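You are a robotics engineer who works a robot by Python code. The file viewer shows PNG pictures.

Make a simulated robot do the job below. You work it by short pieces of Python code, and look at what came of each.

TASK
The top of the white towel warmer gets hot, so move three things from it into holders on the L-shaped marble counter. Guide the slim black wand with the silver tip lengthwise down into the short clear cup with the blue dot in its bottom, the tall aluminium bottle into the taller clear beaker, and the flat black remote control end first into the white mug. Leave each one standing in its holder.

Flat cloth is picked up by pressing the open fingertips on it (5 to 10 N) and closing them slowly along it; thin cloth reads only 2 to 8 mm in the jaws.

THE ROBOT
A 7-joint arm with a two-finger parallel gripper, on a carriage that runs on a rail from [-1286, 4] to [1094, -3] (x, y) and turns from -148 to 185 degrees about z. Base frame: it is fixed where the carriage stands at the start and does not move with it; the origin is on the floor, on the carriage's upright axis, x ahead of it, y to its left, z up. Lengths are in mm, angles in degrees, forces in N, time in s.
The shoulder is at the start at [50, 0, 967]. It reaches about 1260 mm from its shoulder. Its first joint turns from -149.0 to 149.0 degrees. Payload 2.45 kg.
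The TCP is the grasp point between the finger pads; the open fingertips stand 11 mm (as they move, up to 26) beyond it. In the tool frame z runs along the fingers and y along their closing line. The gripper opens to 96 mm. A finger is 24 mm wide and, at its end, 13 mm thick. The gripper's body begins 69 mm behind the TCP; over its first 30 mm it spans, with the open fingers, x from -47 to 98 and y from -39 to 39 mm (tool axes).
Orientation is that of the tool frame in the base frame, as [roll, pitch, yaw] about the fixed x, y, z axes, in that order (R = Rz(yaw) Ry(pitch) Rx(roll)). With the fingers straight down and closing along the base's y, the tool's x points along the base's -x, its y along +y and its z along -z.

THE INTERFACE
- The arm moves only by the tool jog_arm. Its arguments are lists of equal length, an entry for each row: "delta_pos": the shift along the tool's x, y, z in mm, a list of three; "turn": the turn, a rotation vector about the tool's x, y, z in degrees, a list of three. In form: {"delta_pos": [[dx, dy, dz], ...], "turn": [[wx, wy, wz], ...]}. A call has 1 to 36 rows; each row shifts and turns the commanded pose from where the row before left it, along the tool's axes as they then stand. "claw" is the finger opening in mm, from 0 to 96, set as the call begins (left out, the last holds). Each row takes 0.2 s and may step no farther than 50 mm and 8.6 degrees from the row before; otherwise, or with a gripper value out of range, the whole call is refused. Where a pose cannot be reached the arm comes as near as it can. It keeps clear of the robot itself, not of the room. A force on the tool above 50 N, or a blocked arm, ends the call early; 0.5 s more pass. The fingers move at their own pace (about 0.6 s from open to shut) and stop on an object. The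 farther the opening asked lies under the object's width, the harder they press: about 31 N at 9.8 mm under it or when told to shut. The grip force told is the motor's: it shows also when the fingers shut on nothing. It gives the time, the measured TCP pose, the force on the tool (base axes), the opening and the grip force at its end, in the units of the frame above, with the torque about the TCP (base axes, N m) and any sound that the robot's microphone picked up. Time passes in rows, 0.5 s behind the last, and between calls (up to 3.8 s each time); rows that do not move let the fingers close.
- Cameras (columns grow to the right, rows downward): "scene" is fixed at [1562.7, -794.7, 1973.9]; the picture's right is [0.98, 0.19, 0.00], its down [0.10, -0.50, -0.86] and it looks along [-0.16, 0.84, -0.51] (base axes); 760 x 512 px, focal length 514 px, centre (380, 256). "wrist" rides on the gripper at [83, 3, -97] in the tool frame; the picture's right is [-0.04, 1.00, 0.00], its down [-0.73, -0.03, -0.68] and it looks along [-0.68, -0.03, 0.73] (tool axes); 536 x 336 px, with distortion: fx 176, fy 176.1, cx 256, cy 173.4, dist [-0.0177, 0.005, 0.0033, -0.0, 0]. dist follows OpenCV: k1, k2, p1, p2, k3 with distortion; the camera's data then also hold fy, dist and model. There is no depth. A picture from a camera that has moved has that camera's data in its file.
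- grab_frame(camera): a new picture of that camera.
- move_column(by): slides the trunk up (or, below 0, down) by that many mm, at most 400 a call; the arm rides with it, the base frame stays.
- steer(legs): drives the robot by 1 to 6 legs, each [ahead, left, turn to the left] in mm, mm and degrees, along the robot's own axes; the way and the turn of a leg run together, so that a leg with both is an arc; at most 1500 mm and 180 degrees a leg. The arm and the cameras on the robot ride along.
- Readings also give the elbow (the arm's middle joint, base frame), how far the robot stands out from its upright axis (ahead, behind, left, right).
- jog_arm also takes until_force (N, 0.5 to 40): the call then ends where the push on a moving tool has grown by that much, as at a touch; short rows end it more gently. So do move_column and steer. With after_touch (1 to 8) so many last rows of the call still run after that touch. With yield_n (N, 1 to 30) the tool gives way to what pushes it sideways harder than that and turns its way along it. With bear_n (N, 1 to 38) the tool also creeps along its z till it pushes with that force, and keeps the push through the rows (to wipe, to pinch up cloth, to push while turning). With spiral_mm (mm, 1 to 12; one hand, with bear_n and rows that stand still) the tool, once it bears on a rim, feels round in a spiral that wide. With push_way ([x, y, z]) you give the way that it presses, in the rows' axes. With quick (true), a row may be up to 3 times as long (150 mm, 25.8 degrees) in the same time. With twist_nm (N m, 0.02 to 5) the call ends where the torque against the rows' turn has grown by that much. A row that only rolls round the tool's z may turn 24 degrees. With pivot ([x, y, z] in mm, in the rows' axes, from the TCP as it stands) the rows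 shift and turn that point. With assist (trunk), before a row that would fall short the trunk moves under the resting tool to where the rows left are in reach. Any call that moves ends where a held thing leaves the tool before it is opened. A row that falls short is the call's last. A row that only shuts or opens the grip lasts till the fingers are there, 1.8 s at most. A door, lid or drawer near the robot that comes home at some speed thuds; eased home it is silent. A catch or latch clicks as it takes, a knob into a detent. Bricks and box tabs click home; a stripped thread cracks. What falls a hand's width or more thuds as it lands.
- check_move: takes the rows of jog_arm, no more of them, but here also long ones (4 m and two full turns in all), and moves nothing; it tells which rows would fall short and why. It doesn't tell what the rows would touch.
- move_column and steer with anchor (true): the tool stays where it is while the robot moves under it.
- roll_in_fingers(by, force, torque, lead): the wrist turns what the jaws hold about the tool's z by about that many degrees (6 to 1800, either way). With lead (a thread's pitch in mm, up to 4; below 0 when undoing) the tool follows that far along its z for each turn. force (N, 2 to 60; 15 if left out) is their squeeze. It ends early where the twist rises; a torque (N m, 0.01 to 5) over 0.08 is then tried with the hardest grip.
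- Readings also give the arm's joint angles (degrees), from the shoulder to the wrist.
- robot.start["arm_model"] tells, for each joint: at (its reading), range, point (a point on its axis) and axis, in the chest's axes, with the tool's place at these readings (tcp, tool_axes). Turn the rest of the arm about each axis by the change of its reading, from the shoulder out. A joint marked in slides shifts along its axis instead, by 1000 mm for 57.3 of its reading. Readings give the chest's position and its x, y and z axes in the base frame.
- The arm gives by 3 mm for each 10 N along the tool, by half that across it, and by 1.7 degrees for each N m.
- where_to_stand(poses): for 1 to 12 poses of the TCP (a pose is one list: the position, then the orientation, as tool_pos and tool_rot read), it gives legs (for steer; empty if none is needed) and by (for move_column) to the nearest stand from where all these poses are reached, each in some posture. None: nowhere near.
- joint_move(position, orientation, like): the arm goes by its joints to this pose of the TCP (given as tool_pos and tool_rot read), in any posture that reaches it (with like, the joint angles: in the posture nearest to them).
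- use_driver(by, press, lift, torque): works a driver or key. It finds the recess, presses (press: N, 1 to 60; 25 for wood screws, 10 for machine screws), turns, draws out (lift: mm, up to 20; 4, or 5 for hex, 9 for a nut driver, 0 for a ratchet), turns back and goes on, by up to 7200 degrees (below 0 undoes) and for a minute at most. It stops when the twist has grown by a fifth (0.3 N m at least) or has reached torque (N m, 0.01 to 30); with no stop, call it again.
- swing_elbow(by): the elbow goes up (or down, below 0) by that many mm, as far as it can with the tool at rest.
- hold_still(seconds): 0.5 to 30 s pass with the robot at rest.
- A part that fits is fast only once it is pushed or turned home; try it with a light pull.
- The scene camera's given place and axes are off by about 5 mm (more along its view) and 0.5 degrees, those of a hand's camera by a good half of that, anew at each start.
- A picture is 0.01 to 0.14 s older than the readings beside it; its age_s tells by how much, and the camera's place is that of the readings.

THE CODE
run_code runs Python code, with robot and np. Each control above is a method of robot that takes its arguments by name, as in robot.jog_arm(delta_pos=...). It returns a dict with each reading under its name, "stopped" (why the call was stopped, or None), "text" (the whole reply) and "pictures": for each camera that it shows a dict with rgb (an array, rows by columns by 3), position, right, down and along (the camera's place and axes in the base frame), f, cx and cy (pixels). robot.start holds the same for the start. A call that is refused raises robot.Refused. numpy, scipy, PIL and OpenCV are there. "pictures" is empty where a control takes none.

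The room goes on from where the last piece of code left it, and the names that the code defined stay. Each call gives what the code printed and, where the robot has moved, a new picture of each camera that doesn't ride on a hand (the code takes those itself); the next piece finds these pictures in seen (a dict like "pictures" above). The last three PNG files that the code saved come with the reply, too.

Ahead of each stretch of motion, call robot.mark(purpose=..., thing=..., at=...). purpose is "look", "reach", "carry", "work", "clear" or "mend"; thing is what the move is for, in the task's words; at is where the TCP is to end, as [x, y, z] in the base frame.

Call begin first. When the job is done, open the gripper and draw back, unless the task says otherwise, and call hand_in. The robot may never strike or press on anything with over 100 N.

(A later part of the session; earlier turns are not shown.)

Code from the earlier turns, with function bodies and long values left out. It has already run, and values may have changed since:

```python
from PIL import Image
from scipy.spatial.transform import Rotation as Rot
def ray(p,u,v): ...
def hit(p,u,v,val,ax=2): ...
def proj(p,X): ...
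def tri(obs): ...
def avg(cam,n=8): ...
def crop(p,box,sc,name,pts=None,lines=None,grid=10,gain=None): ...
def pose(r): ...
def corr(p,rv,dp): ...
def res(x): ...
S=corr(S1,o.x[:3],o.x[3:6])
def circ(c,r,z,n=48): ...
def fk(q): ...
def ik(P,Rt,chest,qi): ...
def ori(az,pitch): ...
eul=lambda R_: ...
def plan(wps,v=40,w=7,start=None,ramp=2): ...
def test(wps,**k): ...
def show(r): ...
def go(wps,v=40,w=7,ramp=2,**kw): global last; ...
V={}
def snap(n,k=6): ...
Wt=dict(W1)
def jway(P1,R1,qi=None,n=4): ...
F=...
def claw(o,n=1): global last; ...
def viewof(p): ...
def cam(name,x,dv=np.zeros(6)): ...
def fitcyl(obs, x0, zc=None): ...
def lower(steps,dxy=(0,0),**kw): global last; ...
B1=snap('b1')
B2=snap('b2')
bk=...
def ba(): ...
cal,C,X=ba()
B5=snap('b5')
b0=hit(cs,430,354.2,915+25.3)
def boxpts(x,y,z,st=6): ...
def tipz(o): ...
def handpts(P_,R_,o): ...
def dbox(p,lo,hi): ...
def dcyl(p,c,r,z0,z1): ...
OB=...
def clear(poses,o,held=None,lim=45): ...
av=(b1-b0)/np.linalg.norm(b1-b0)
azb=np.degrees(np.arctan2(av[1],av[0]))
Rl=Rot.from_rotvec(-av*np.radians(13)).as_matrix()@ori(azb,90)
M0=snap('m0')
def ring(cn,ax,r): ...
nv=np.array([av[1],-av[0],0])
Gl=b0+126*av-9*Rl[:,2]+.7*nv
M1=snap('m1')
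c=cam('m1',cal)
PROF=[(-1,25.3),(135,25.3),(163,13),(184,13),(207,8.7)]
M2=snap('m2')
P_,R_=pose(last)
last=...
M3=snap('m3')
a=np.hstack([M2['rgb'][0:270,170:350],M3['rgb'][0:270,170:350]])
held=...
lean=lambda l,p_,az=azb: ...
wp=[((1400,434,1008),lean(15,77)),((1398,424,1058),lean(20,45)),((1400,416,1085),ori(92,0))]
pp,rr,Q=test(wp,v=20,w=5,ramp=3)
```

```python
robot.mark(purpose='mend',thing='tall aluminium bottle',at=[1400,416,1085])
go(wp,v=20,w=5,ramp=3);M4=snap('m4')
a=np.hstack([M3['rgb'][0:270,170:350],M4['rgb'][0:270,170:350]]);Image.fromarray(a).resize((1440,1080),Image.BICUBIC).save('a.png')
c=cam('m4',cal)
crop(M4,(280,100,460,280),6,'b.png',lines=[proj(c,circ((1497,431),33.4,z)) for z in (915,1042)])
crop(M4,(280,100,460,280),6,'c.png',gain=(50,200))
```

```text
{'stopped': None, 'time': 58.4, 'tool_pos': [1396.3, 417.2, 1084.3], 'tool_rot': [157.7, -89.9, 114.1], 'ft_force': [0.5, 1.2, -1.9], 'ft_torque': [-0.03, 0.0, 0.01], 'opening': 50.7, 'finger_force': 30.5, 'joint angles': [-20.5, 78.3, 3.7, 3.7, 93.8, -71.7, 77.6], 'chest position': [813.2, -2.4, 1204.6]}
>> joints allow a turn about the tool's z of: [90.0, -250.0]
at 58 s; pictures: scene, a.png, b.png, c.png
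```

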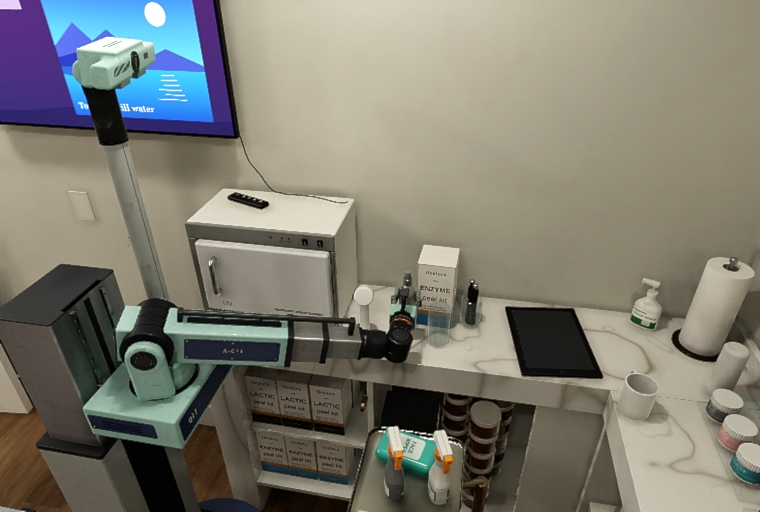

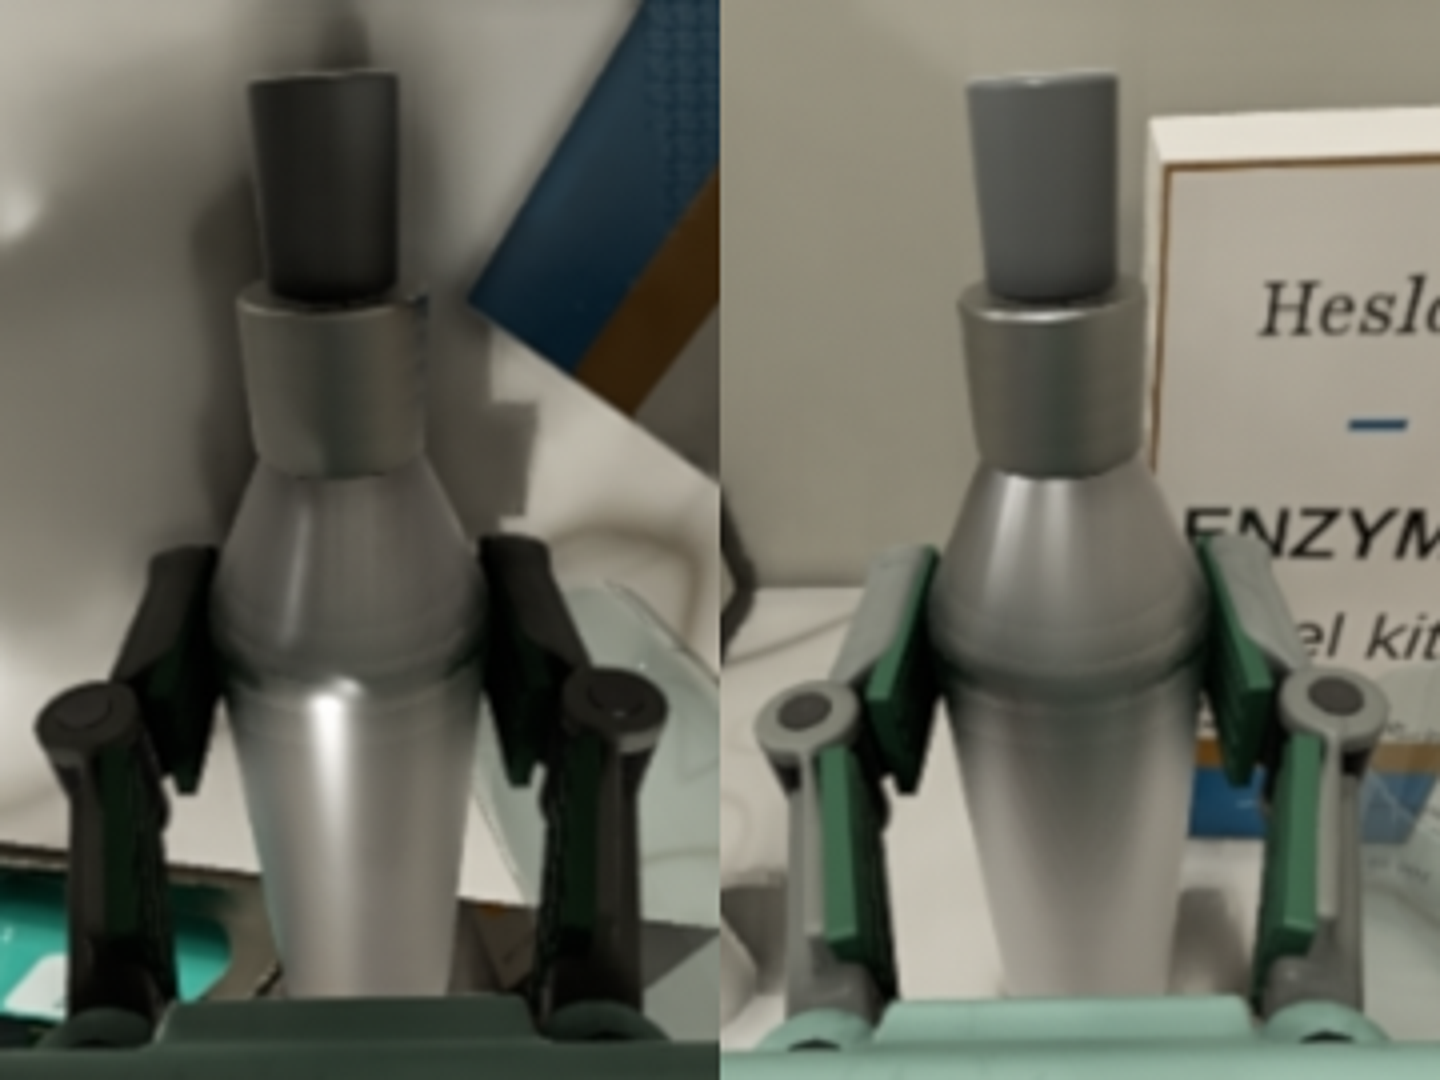

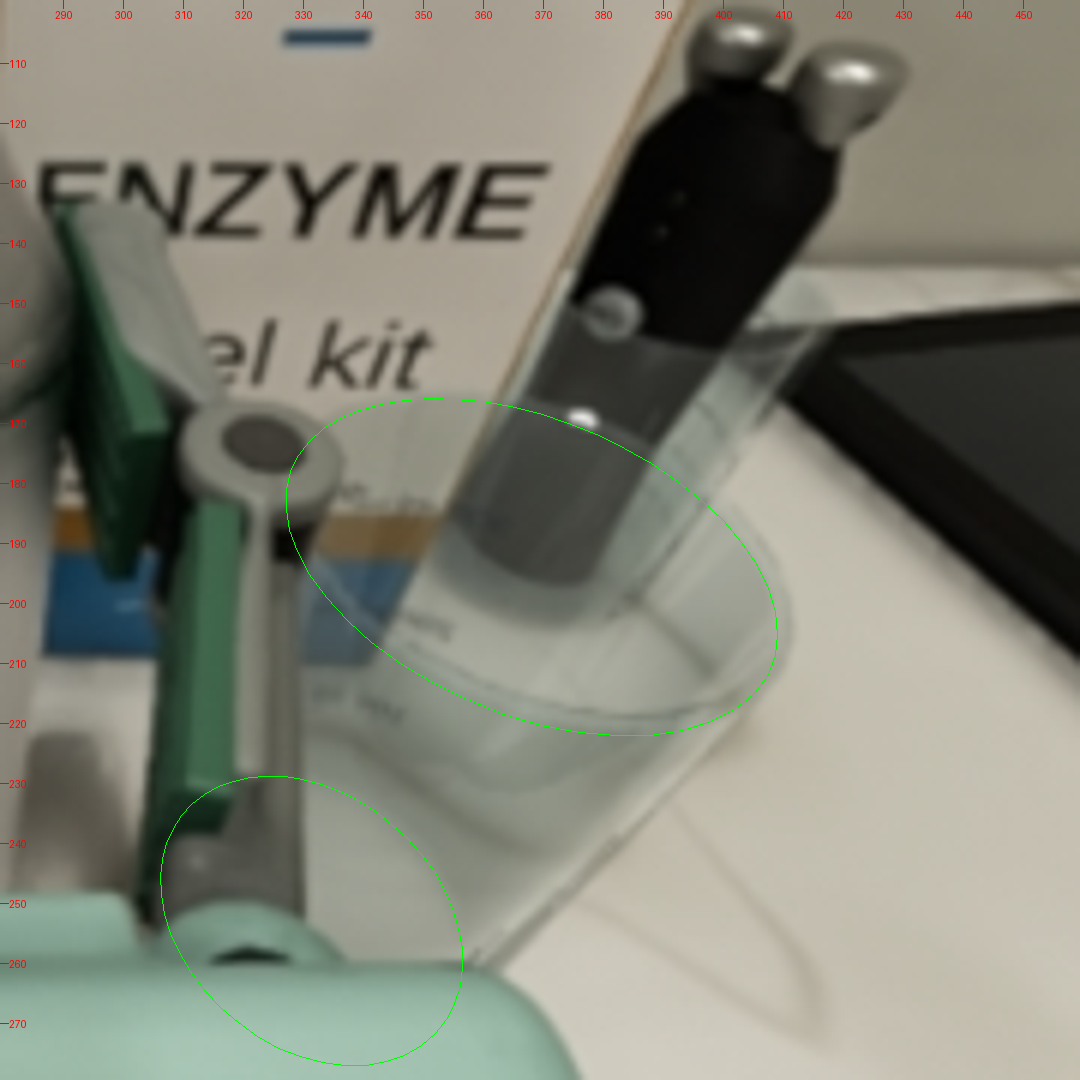

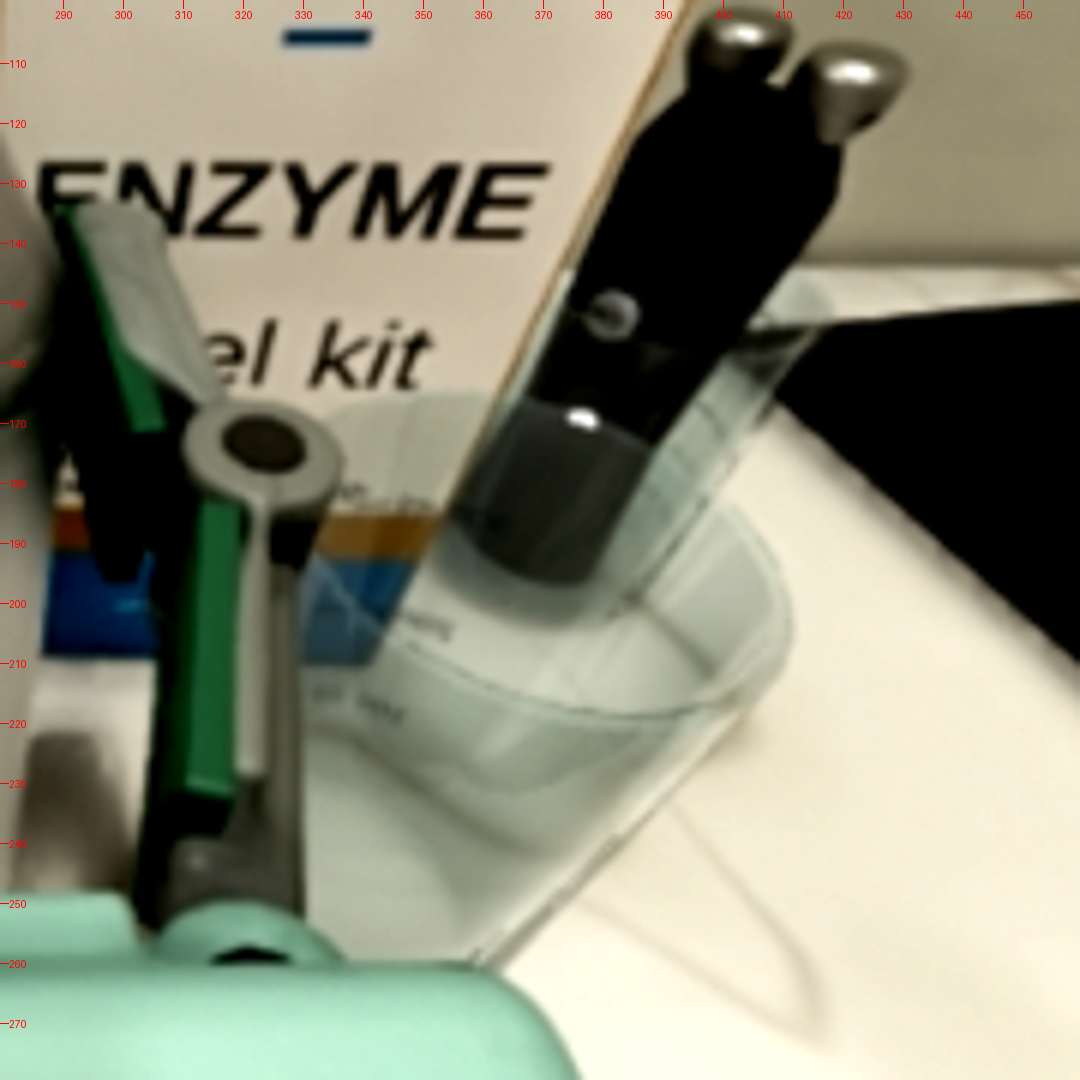

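```python
crop(M0,(265,95,375,205),10,'a.png',gain=(60,200))
crop(V['m4']['S'],(390,260,465,355),12,'b.png',gain=(40,220))
crop(M4,(260,10,440,120),6,'c.png')
```

```text
at 58 s; pictures: a.png, b.png, c.png
```

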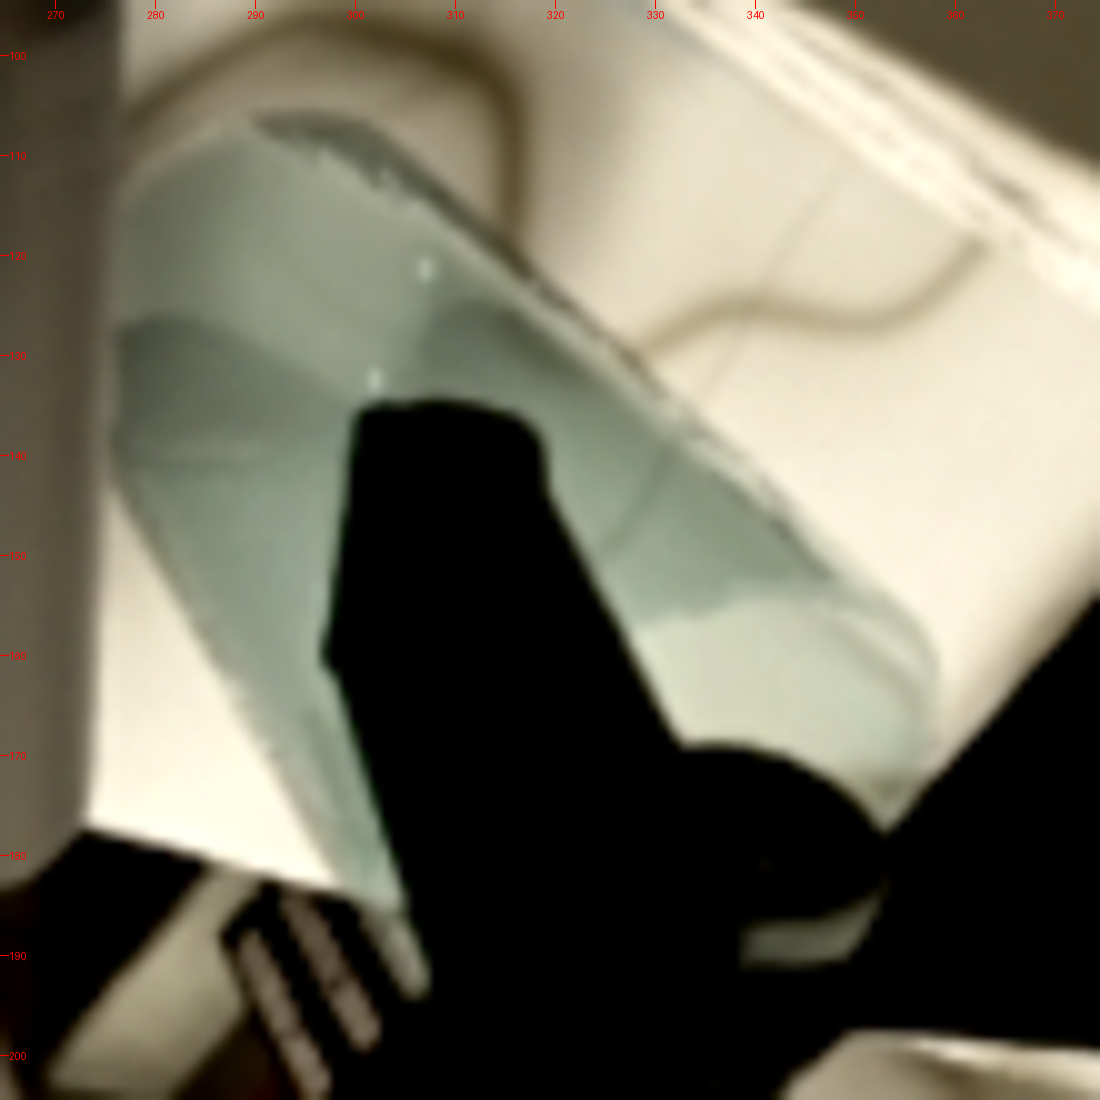

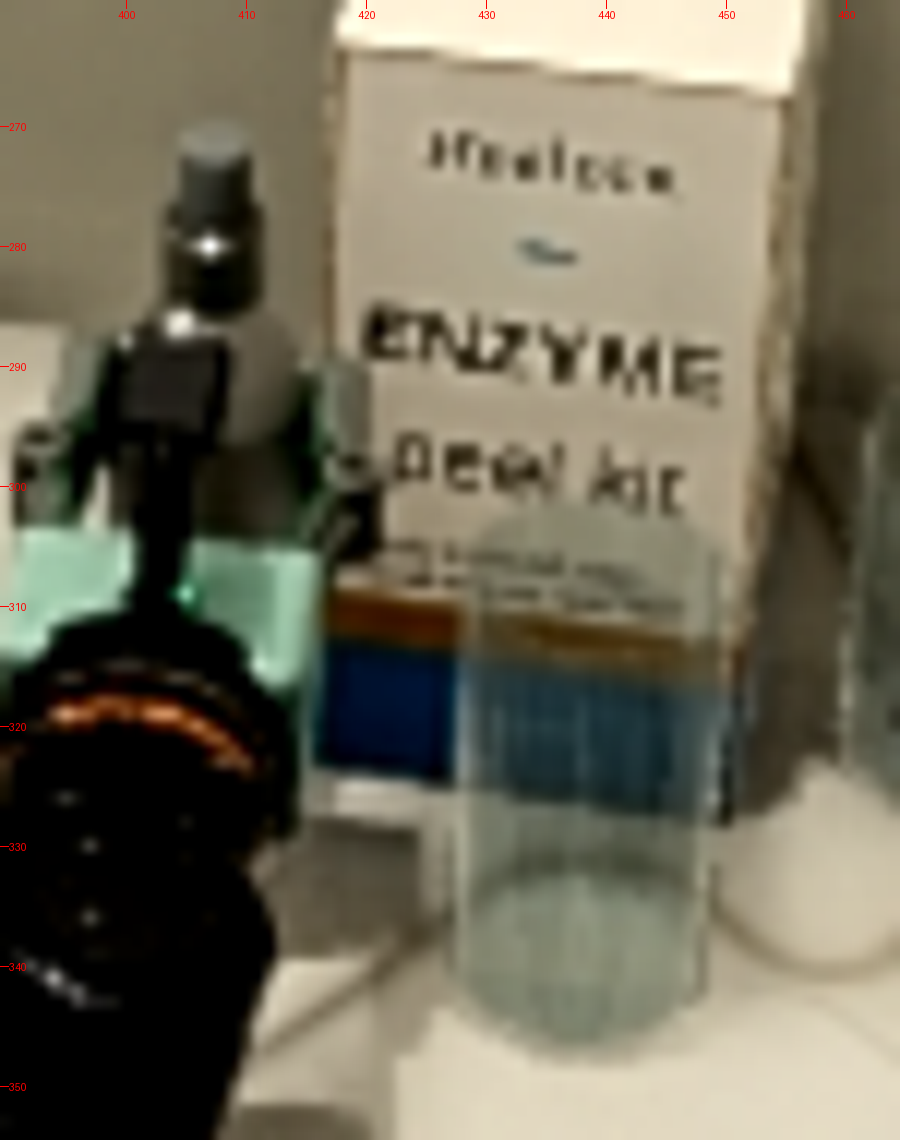

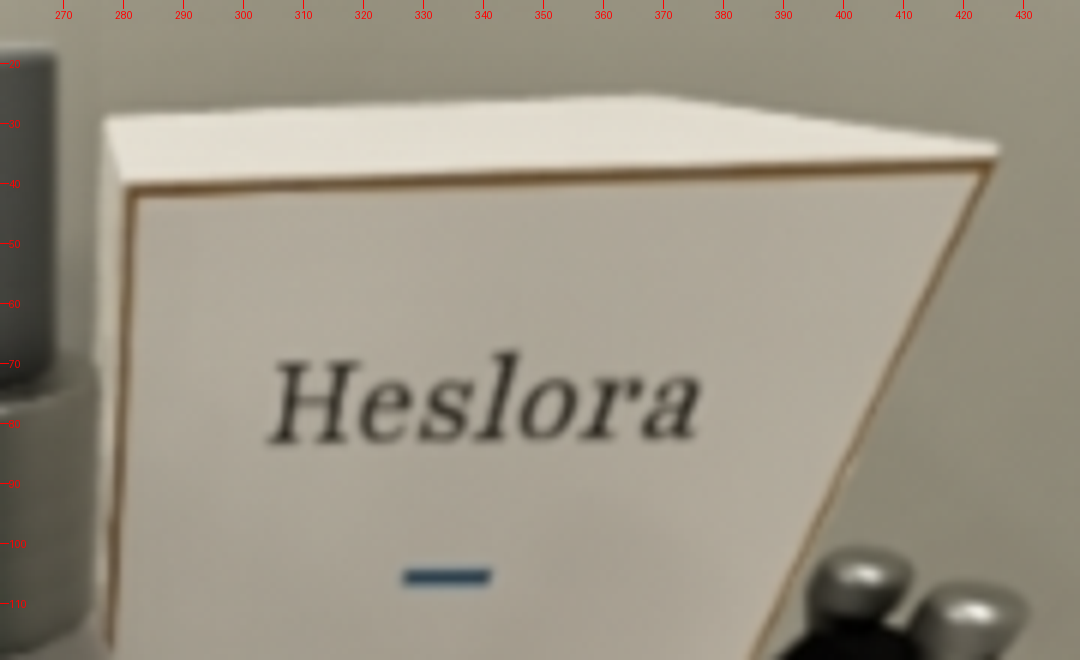

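```python
F['boxbl']+=[(M4,276.5,29)];F['boxbr']+=[(M4,368,25)];F['boxfl']+=[(M4,279.3,38.5)];F['boxfr']+=[(M4,426.5,33.5)]
F['boxfl0']+=[(M4,286.3,209.2),(M0,272.5,55),(M1,284.5,81.3)];F['boxfr0']+=[(M4,341,210.5)]
F['tabbl']+=[(B5,376.5,203.3)];F['tabbr']+=[(B5,434,196)];F['boxbl']+=[(B5,318.6,182.7)];F['boxbr']+=[(B5,362,184.6)]
F['red']+=[(B5,79.3,180.5),(B2,154.7,172.3)];F['b5']+=[(B5,45.7,165.7)]
F['nb1']=[(M4,403,106),(S,471.6,281),(B1,346.3,170.5)];F['nb2']=[(M4,421.3,112),(S,474.7,285),(B1,350.3,180)]
cal,C,X=ba()
for k in ('boxfl0','boxfr0','boxfl','boxfr','red','b5','wfl','wfr'):print(k,X[k])
bk2=[('m4','top',[(345,165.6),(355,165),(366,166.2),(377,169.5),(387,174.5),(404,187),(409,194.5),(411.6,203),(408,214)]),
('m0','top',[(358.3,163),(357,159),(357.5,169),(340,153),(330,155.5)]),('m0','bot',[(295,105.3),(301,106.7),(288,106.3),(280,110.3)]),
('S','bot',[(438,347.8),(427,339),(448.7,340),(430.5,345)]),('S','top',[(439,301.2),(428,308),(431,303.2),(447.5,303.5)])]
BK2,e=fitcyl(bk2,[1497,431,33,916,1042],915);print(BK2,e)
print('old',fitcyl(bk,[1447,412,33,916,1042],915)[0])
P_,R_=pose(last)
for n,ob in [('top',[(C['S'],407.3,271.6),(C['m4'],250.2,18.7)]),('neck',[(C['S'],407.3,277.8),(C['m4'],252.5,74))])]:
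    q,e=tri(ob);print(n,R_.T@(q-P_),e)
T=corr(Wt,cal[6:9],cal[9:12])
# distance of silhouette rays from an axis along tool x at (y,z)
def sil(uv,y,z):
    o_,d_=ray(T,*uv);n_=np.cross(d_,[1,0,0]);n_/=np.linalg.norm(n_);return (np.array([0,y,z])-o_)@n_
for z in (5,8,11):print(z,[round(sil(uv,0,z),1) for uv in [(222,152),(291,150),(231,205),(286.7,205),(240.6,247),(281.7,247),(231.5,22),(268.8,22)]])
P2,R2=pose(V['m2']['r']);print('from pick',R2.T@(np.r_[b0[:2],915+25.4]-av-P2),R2.T@(np.r_[b0[:2],915+25.4]+127*av-P2))
```

```text
Traceback (most recent call last):
  File "code35", line 15
    for n,ob in [('top',[(C['S'],407.3,271.6),(C['m4'],250.2,18.7)]),('neck',[(C['S'],407.3,277.8),(C['m4'],252.5,74))])]:
                                                                                                                     ^
SyntaxError: closing parenthesis ')' does not match opening parenthesis '['
at 58 s; pictures: none, as the robot has not moved
```

```python
F['boxbl']+=[(M4,276.5,29)];F['boxbr']+=[(M4,368,25)];F['boxfl']+=[(M4,279.3,38.5)];F['boxfr']+=[(M4,426.5,33.5)]
F['boxfl0']+=[(M4,286.3,209.2),(M0,272.5,55),(M1,284.5,81.3)];F['boxfr0']+=[(M4,341,210.5)]
F['tabbl']+=[(B5,376.5,203.3)];F['tabbr']+=[(B5,434,196)];F['boxbl']+=[(B5,318.6,182.7)];F['boxbr']+=[(B5,362,184.6)]
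F['red']+=[(B5,79.3,180.5),(B2,154.7,172.3)];F['b5']+=[(B5,45.7,165.7)]
F['nb1']=[(M4,403,106),(S,471.6,281),(B1,346.3,170.5)];F['nb2']=[(M4,421.3,112),(S,474.7,285),(B1,350.3,180)]
cal,C,X=ba()
for k in ('boxfl0','boxfr0','boxfl','boxfr','red','b5','wfl','wfr'):print(k,X[k])
bk2=[('m4','top',[(345,165.6),(355,165),(366,166.2),(377,169.5),(387,174.5),(404,187),(409,194.5),(411.6,203),(408,214)]),
('m0','top',[(358.3,163),(357,159),(357.5,169),(340,153),(330,155.5)]),('m0','bot',[(295,105.3),(301,106.7),(288,106.3),(280,110.3)]),
('S','bot',[(438,347.8),(427,339),(448.7,340),(430.5,345)]),('S','top',[(439,301.2),(428,308),(431,303.2),(447.5,303.5)])]
BK2,e=fitcyl(bk2,[1497,431,33,916,1042],915);print(BK2,e)
print('old',fitcyl(bk,[1447,412,33,916,1042],915)[0])
P_,R_=pose(last)
for n,ob in [('top',[(C['S'],407.3,271.6),(C['m4'],250.2,18.7)]),('neck',[(C['S'],407.3,277.8),(C['m4'],252.5,74)])]:
    q,e=tri(ob);print(n,R_.T@(q-P_),e)
T=corr(Wt,cal[6:9],cal[9:12])
def sil(uv,y,z):
    o_,d_=ray(T,*uv);n_=np.cross(d_,[1,0,0]);n_/=np.linalg.norm(n_);return float((np.array([0,y,z])-o_)@n_)
for z in (5,8,11):print(z,[round(sil(uv,0,z),1) for uv in [(222,152),(291,150),(231,205),(286.7,205),(240.6,247),(281.7,247),(231.5,22),(268.8,22)]])
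P2,R2=pose(V['m2']['r']);print('from pick',R2.T@(np.r_[b0[:2],915+25.4]-av-P2),R2.T@(np.r_[b0[:2],915+25.4]+127*av-P2))
```

```text
cal [-0.84, 0.21, 0.09, 0.27, -6.78, 4.5, 0.16, 0.06, 0.03, -2.77, 0.59, 0.96] rms 1.4536251722043643
boxfl0 [1419.3  499.5  914.9]
boxfr0 [1530.1  496.9  915.4]
boxfl [1417.6  500.6 1147.3]
boxfr [1531.   496.6 1147.3]
red [ 913.1  553.  1285.8]
b5 [ 820.8  586.7 1286. ]
wfl [ 728.8  424.4 1263.1]
wfr [1184.1  422.5 1263.8]
[1497.8  429.7   32.5  915.8 1043.3] [-0.5  0.1  0.2  0.5  1.   0.5  0.7  0.4 -0.5 -1.1 -0.6 -1.3  0.8  0.8
  0.2 -0.1  0.3  0.1 -0.2 -0.3 -0.6  0.2  0.  -1.1 -0.3  0.1  0.4]
old [1447.7  409.1   33.4  917.  1044.1]
top [77.6  2.2  8.9] [array([0.2, 0.1]), array([-1.6, -0.2])]
neck [53.9  2.1 12.2] [array([0.1, 0.1]), array([-0.9, -0.1])]
5 [23.5, -23.6, 25.2, -25.3, 25.0, -25.7, 8.2, -8.1]
8 [24.3, -24.3, 26.1, -26.0, 25.8, -26.3, 8.5, -8.3]
11 [25.0, -24.9, 26.9, -26.6, 26.6, -27.0, 8.9, -8.5]
from pick [-128.6    0.3    8.4] [-0.6  0.5  8.2]
at 58 s; pictures: none, as the robot has not moved
```

```python
Rk=ori(58,0);Tk=np.array([1497.5,430,0])-7.5*Rk[:,2]
wp=[((1402,417,1155),ori(82,0)),((1432,419,1197),ori(71,0)),((Tk[0],Tk[1],1184),Rk)]
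pp,rr,Q=test(wp+[((Tk[0],Tk[1],1057),Rk)],v=20,w=5);clear(zip(pp,rr.as_matrix()),51,held)
robot.mark(purpose='carry',thing='tall aluminium bottle',at=[Tk[0],Tk[1],1057])
go(wp,v=20,w=5);M5=snap('m5');c=cam('m5',cal);P_,R_=pose(last)
print('base',P_+R_@[-128.5,.3,7.5],'axis',R_[:,0].round(4).tolist())
crop(M5,(200,170,320,270),9,'a.png',lines=[proj(c,circ((1497.5,430),33,z)) for z in (1043,)],gain=(40,220))
crop(M5,(200,170,320,270),9,'c.png',gain=(40,220))
crop(V['m5']['S'],(400,230,480,355),9,'b.png',lines=[proj(C['S'],ring(P_+R_@[-128.5,.3,7.5],R_[:,0],25.4)),proj(C['S'],circ((1497.5,430),33,1043))])
```

```text
18 rows; qmin [-25.2  75.5   2.4   2.4  90.8 -71.6  64.5] qmax [-20.6  89.1   3.7   3.7 111.3 -32.9  88.7] maxstep [0.7 2.  0.3 0.3 3.  5.5 3.6]
every row is in reach
{'fing-box': 36, 'fing-beaker': 1, 'body-beaker': 44, 'held-box': 43, 'held-beaker': -9, 'held-counter': 14}
{'stopped': None, 'time': 61.2, 'tool_pos': [1495.8, 423.4, 1184.0], 'tool_rot': [-48.7, -89.8, -73.2], 'ft_force': [-0.3, 0.1, -2.0], 'ft_torque': [0.0, 0.02, 0.0], 'opening': 50.7, 'finger_force': 31.0, 'joint angles': [-24.9, 87.9, 3.2, 3.2, 93.6, -33.2, 86.1], 'chest position': [813.1, -2.4, 1204.6]}
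>> joints allow a turn about the tool's z of: [80.0, -260.0]
base [1499.9  430.  1055.5] axis [0.001, -0.0033, 1.0]
at 61 s; pictures: scene, a.png, c.png, b.png
```

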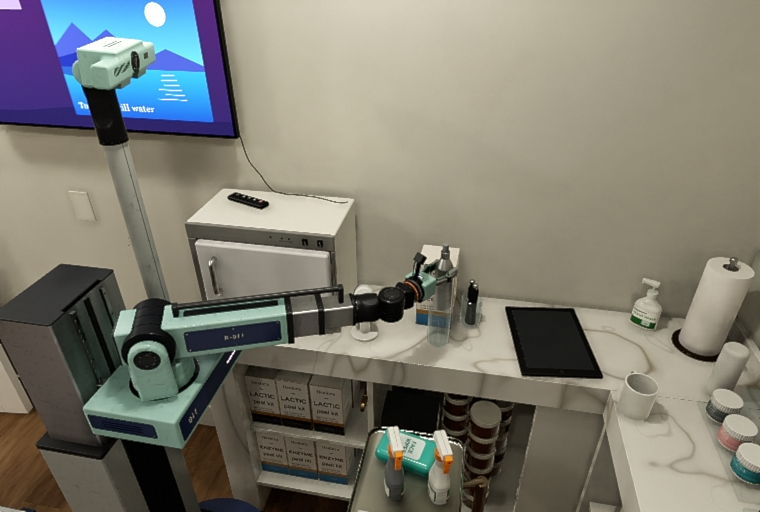

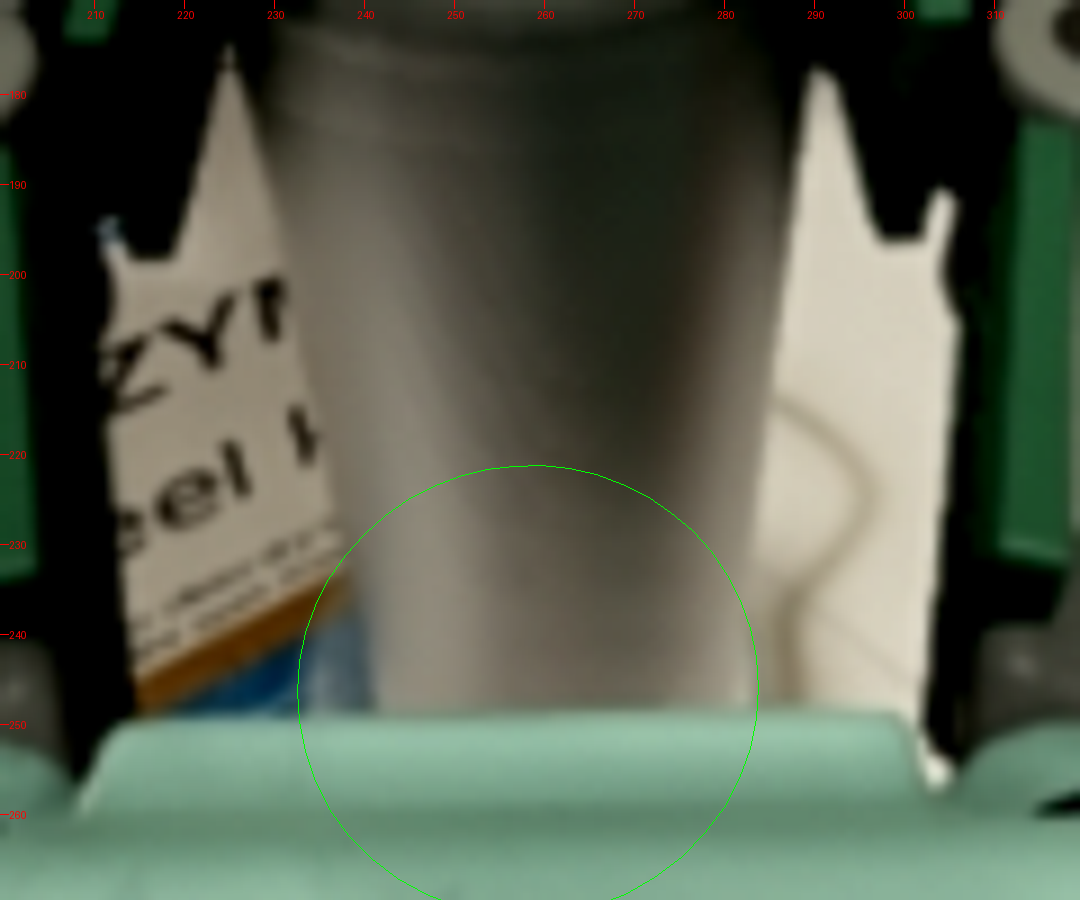

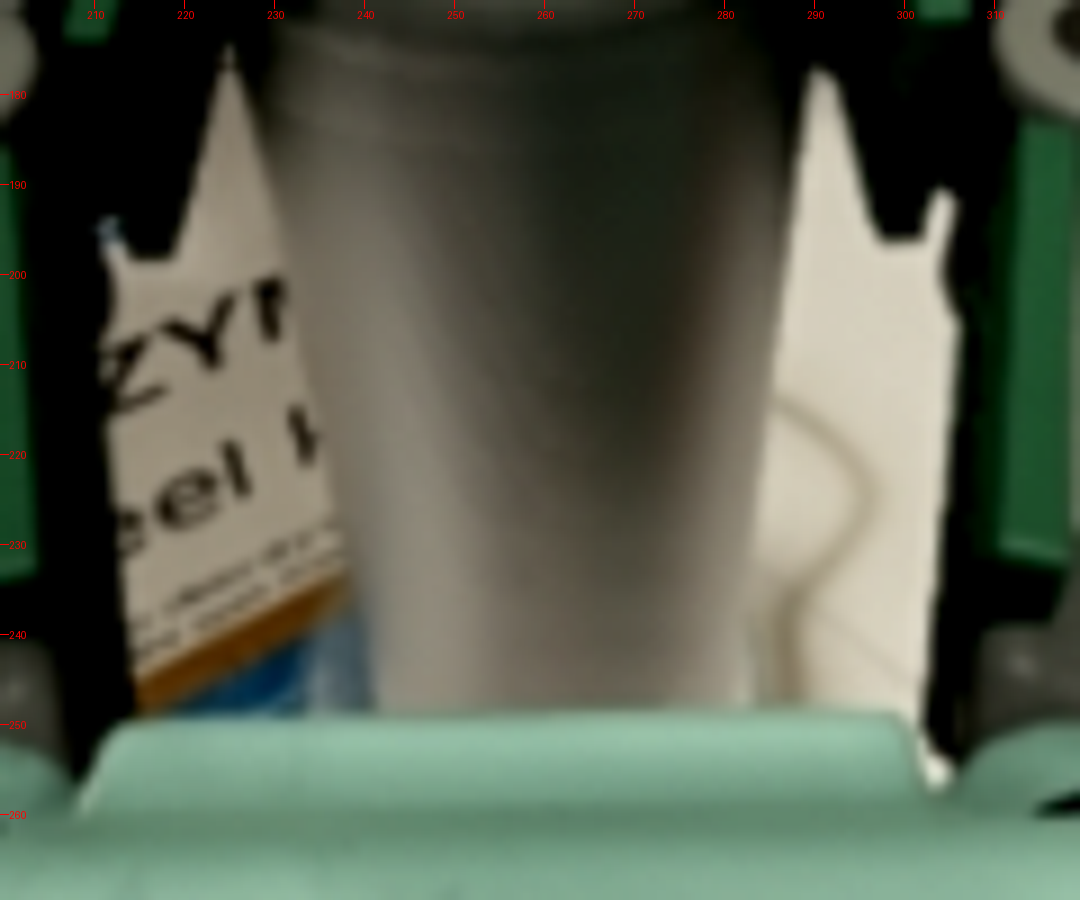

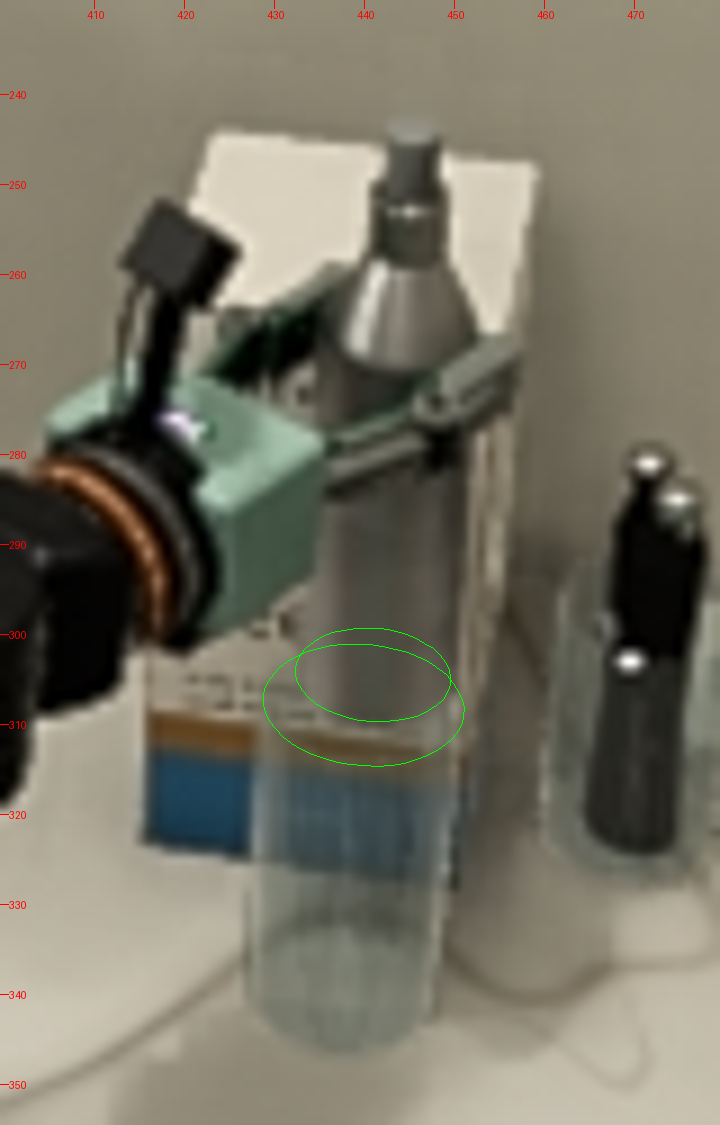

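```python
lower([2,2,2,3,3,3,4,5,5,5,5],dxy=(-3.3,1.3),until_force=3)
M6=snap('m6');c=cam('m6',cal);P_,R_=pose(last)
print('base',P_+R_@[-128.5,.3,7.5],'axis',R_[:,0].round(4).tolist())
crop(M6,(200,170,320,270),9,'a.png',lines=[proj(c,circ((1497.5,430),33,z)) for z in (1043,)],gain=(40,220))
crop(V['m6']['S'],(400,230,480,355),9,'b.png')
```

```text
{'stopped': None, 'time': 64.0, 'tool_pos': [1491.3, 421.9, 1144.8], 'tool_rot': [165.2, -89.8, 72.9], 'ft_force': [-0.6, 0.2, -3.0], 'ft_torque': [-0.01, -0.02, -0.04], 'opening': 50.7, 'finger_force': 30.6, 'joint angles': [-25.2, 84.1, 3.2, 3.2, 98.8, -33.3, 79.4], 'chest position': [813.2, -2.4, 1204.6]}
>> joints allow a turn about the tool's z of: [90.0, -250.0]
base [1495.4  427.7 1016.3] axis [0.001, 0.0033, 1.0]
at 64 s; pictures: scene, a.png, b.png
```

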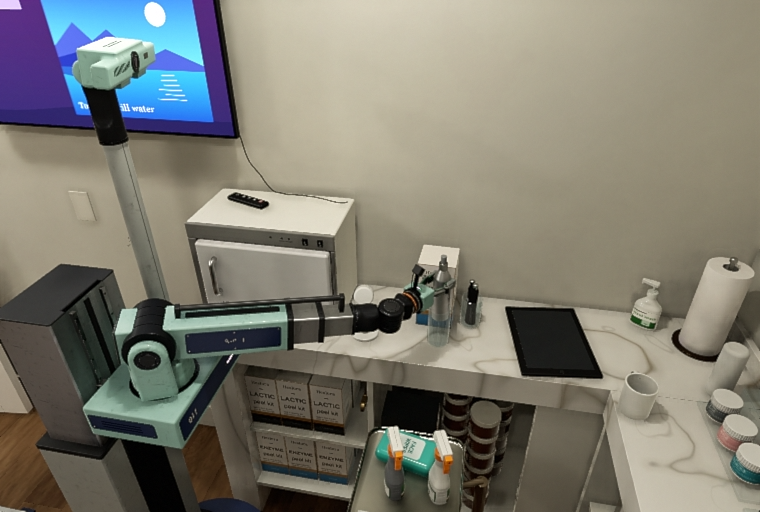

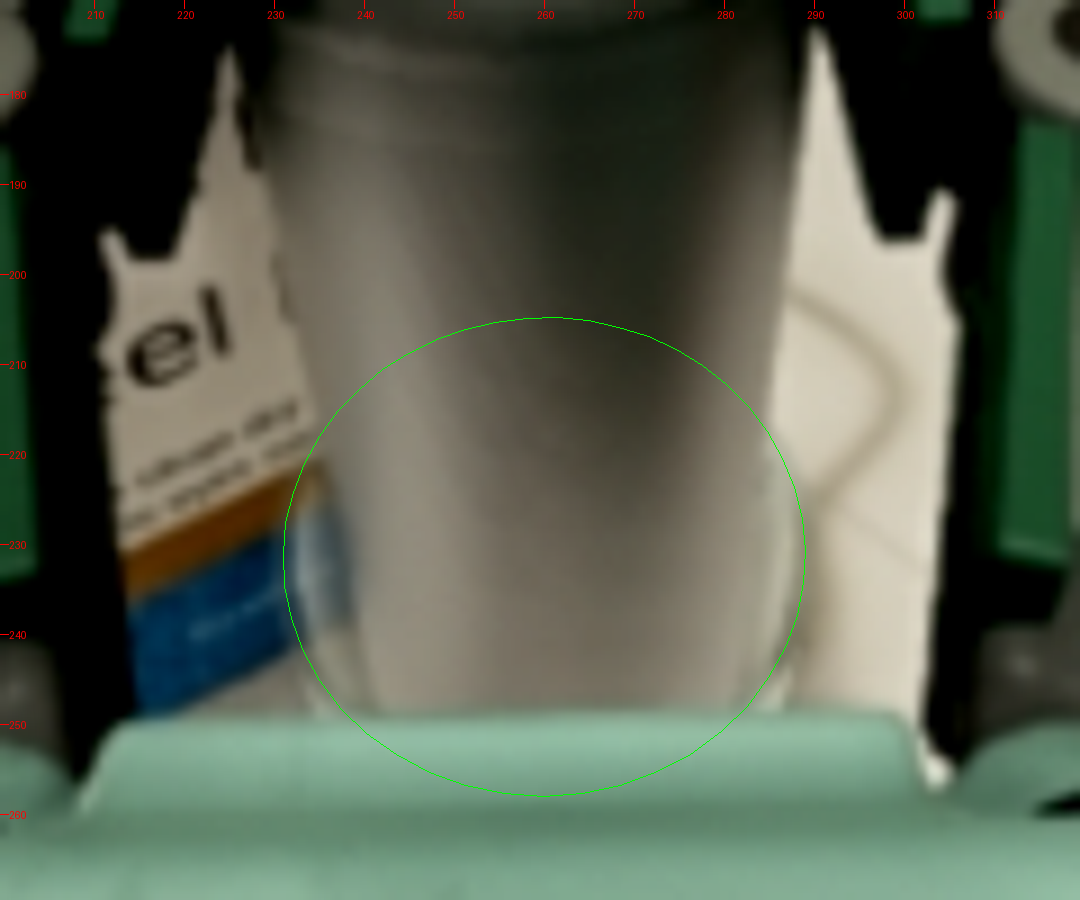

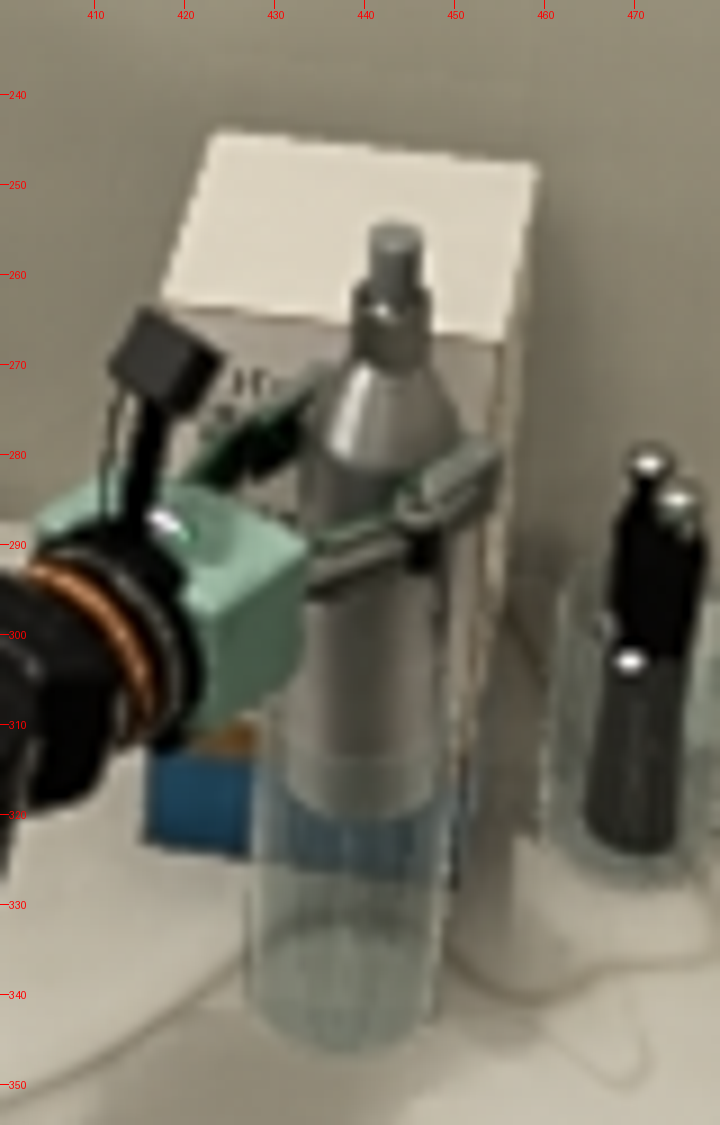

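```python
lower([5]*15+[4,3]+[1.5]*7,dxy=(.7,1.3),until_force=2.5)
M7=snap('m7');c=cam('m7',cal);P_,R_=pose(last)
print('base',P_+R_@[-128.5,.3,7.5],'axis',R_[:,0].round(4).tolist())
crop(M7,(170,110,350,270),6,'a.png',lines=[proj(c,circ((1497.5,430),32.5,z)) for z in (1043,)])
crop(V['m7']['S'],(400,250,480,365),9,'b.png')
```

```text
{'stopped': "stopped in row 23: the force on the tool changed by as much as was asked; the commanded pose now lies on the row's line, as far along as the tool got", 'time': 69.2, 'tool_pos': [1493.0, 426.3, 1057.4], 'tool_rot': [172.1, -89.9, 65.9], 'ft_force': [-0.1, -0.2, 0.4], 'ft_torque': [0.0, 0.0, 0.0], 'opening': 50.7, 'finger_force': 30.7, 'joint angles': [-25.3, 75.6, 3.7, 3.7, 111.0, -35.4, 64.7], 'chest position': [813.0, -2.5, 1204.6]}
>> joints allow a turn about the tool's z of: [100.0, -230.0]
>> stopped in row 23: the force on the tool changed by as much as was asked; the commanded pose now lies on the row's line, as far along as the tool got
base [1497.1  432.3  928.9] axis [0.0007, 0.0016, 1.0]
at 69 s; pictures: scene, a.png, b.png
```

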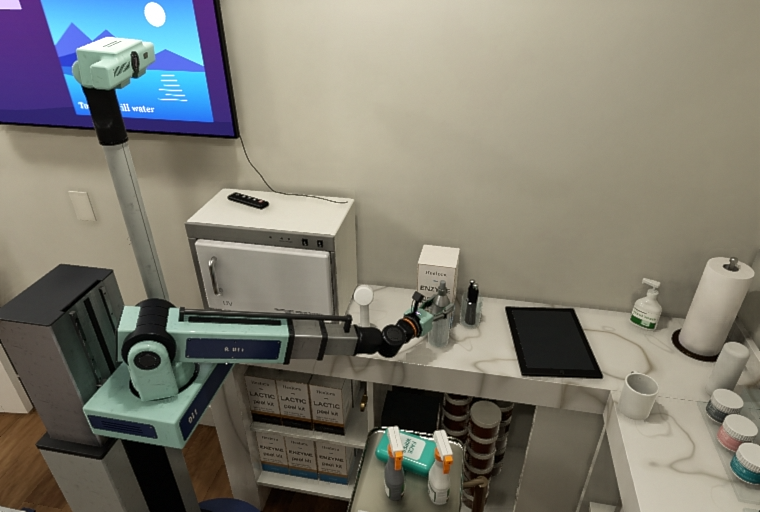

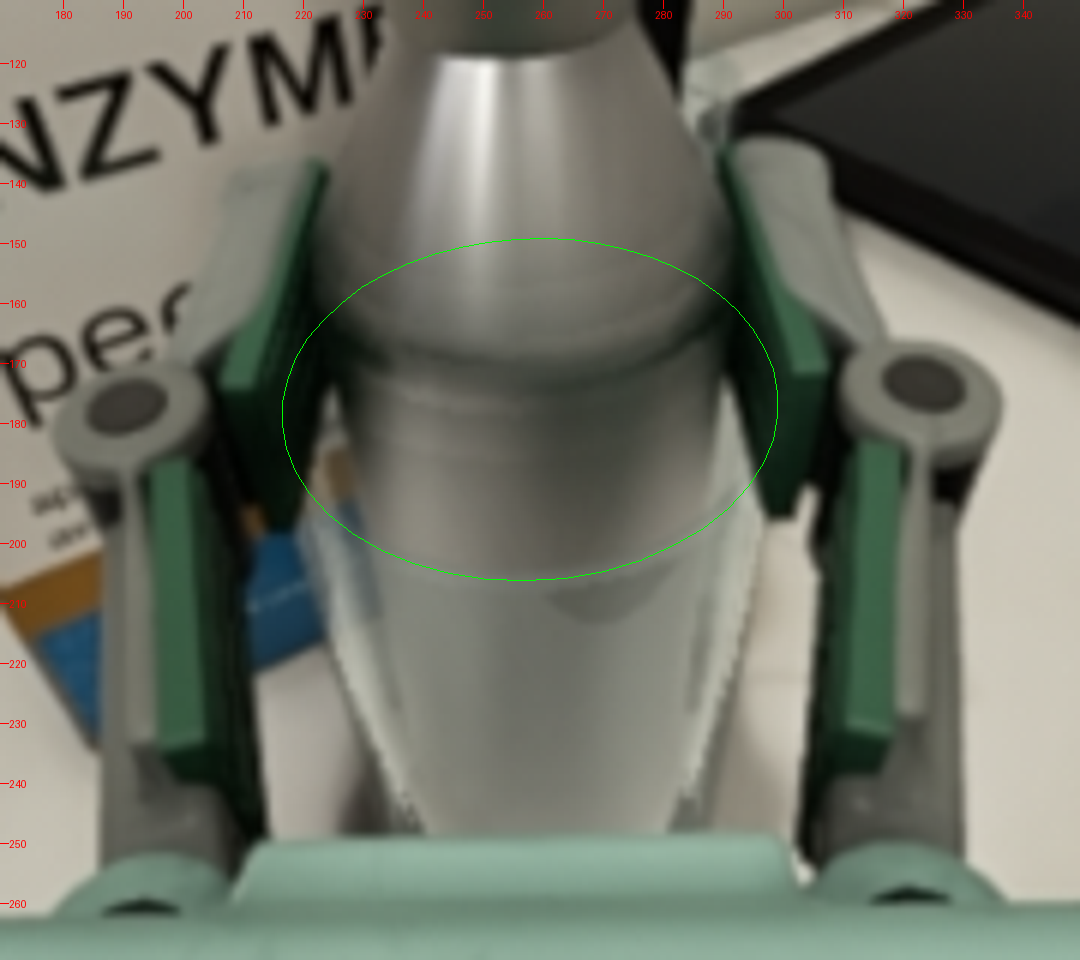

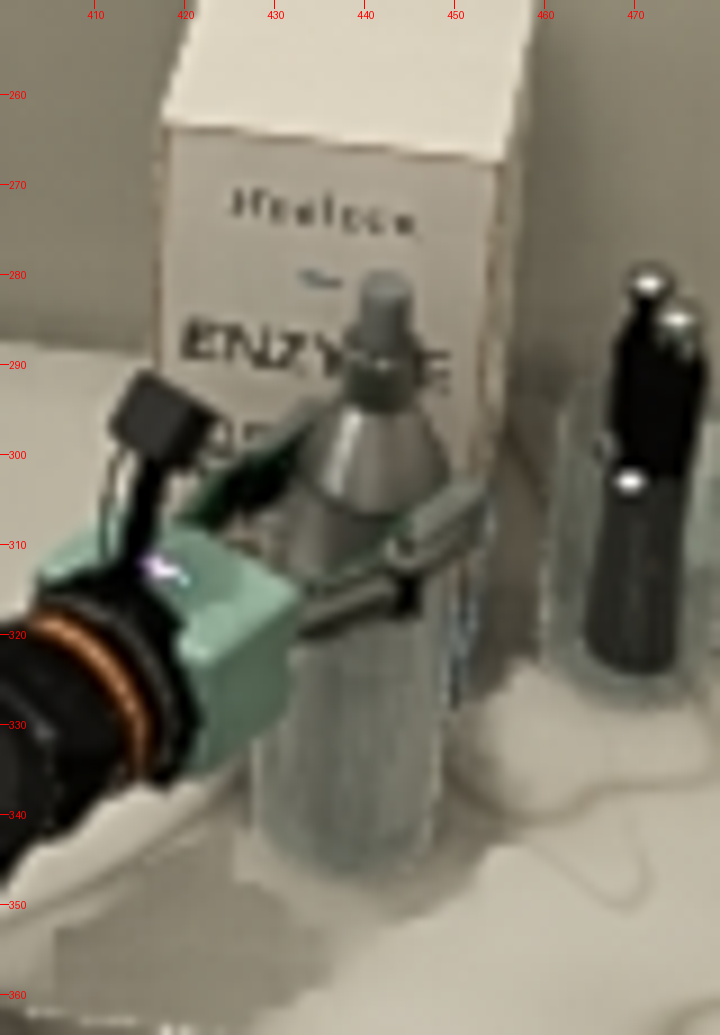

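```python
P_,R_=pose(last)
robot.mark(purpose='clear',thing='tall aluminium bottle',at=P_.tolist())
claw(86,1);M8=snap('m8')
a=np.hstack([M7['rgb'][0:270,170:350],M8['rgb'][0:270,170:350]]);Image.fromarray(a).resize((1440,1080),Image.BICUBIC).save('a.png')
Gk=np.array([1497.5,430.5,1015])-3*Rk[:,2]
pp,rr,Q=test([(Gk,Rk)],v=15);clear(zip(pp,rr.as_matrix()),86)
pp,rr,Q=test([(Gk,Rk),(Gk+[-50,-20.5,0],Rk)],v=15);clear(zip(pp,rr.as_matrix()),86,lim=70)
```

```text
{'stopped': None, 'time': 69.9, 'tool_pos': [1493.0, 426.2, 1057.4], 'tool_rot': [173.3, -89.8, 64.7], 'ft_force': [-0.6, -0.5, -0.3], 'ft_torque': [0.0, 0.0, -0.01], 'opening': 85.5, 'finger_force': 0.1, 'joint angles': [-25.3, 75.6, 3.7, 3.7, 111.0, -35.4, 64.7], 'chest position': [813.0, -2.5, 1204.6]}
>> mean force: [0.06, 0.34, -0.14]
>> joints allow a turn about the tool's z of: [100.0, -230.0]
5 rows; qmin [-25.5  71.7   3.7   3.7 111.  -36.8  58.4] qmax [-25.4  75.6   4.1   4.1 116.2 -35.2  64.7] maxstep [0.  1.3 0.1 0.1 1.7 0.5 2.1]
every row is in reach
{'fing-box': 29, 'fing-beaker': 9, 'body-beaker': 39}
9 rows; qmin [-25.8  70.    2.7   2.7 111.  -37.3  55.6] qmax [-25.4  75.6   4.1   4.1 118.5 -35.2  64.7] maxstep [0.1 1.3 0.4 0.4 1.7 0.6 2. ]
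every row is in reach
{'fing-box': 29, 'fing-beaker': -4, 'fing-lamp': 67, 'body-beaker': 39, 'body-counter': 53, 'cam-beaker': 67, 'flange-counter': 60, 'wrist-counter': 59}
at 70 s; pictures: scene, a.png
```

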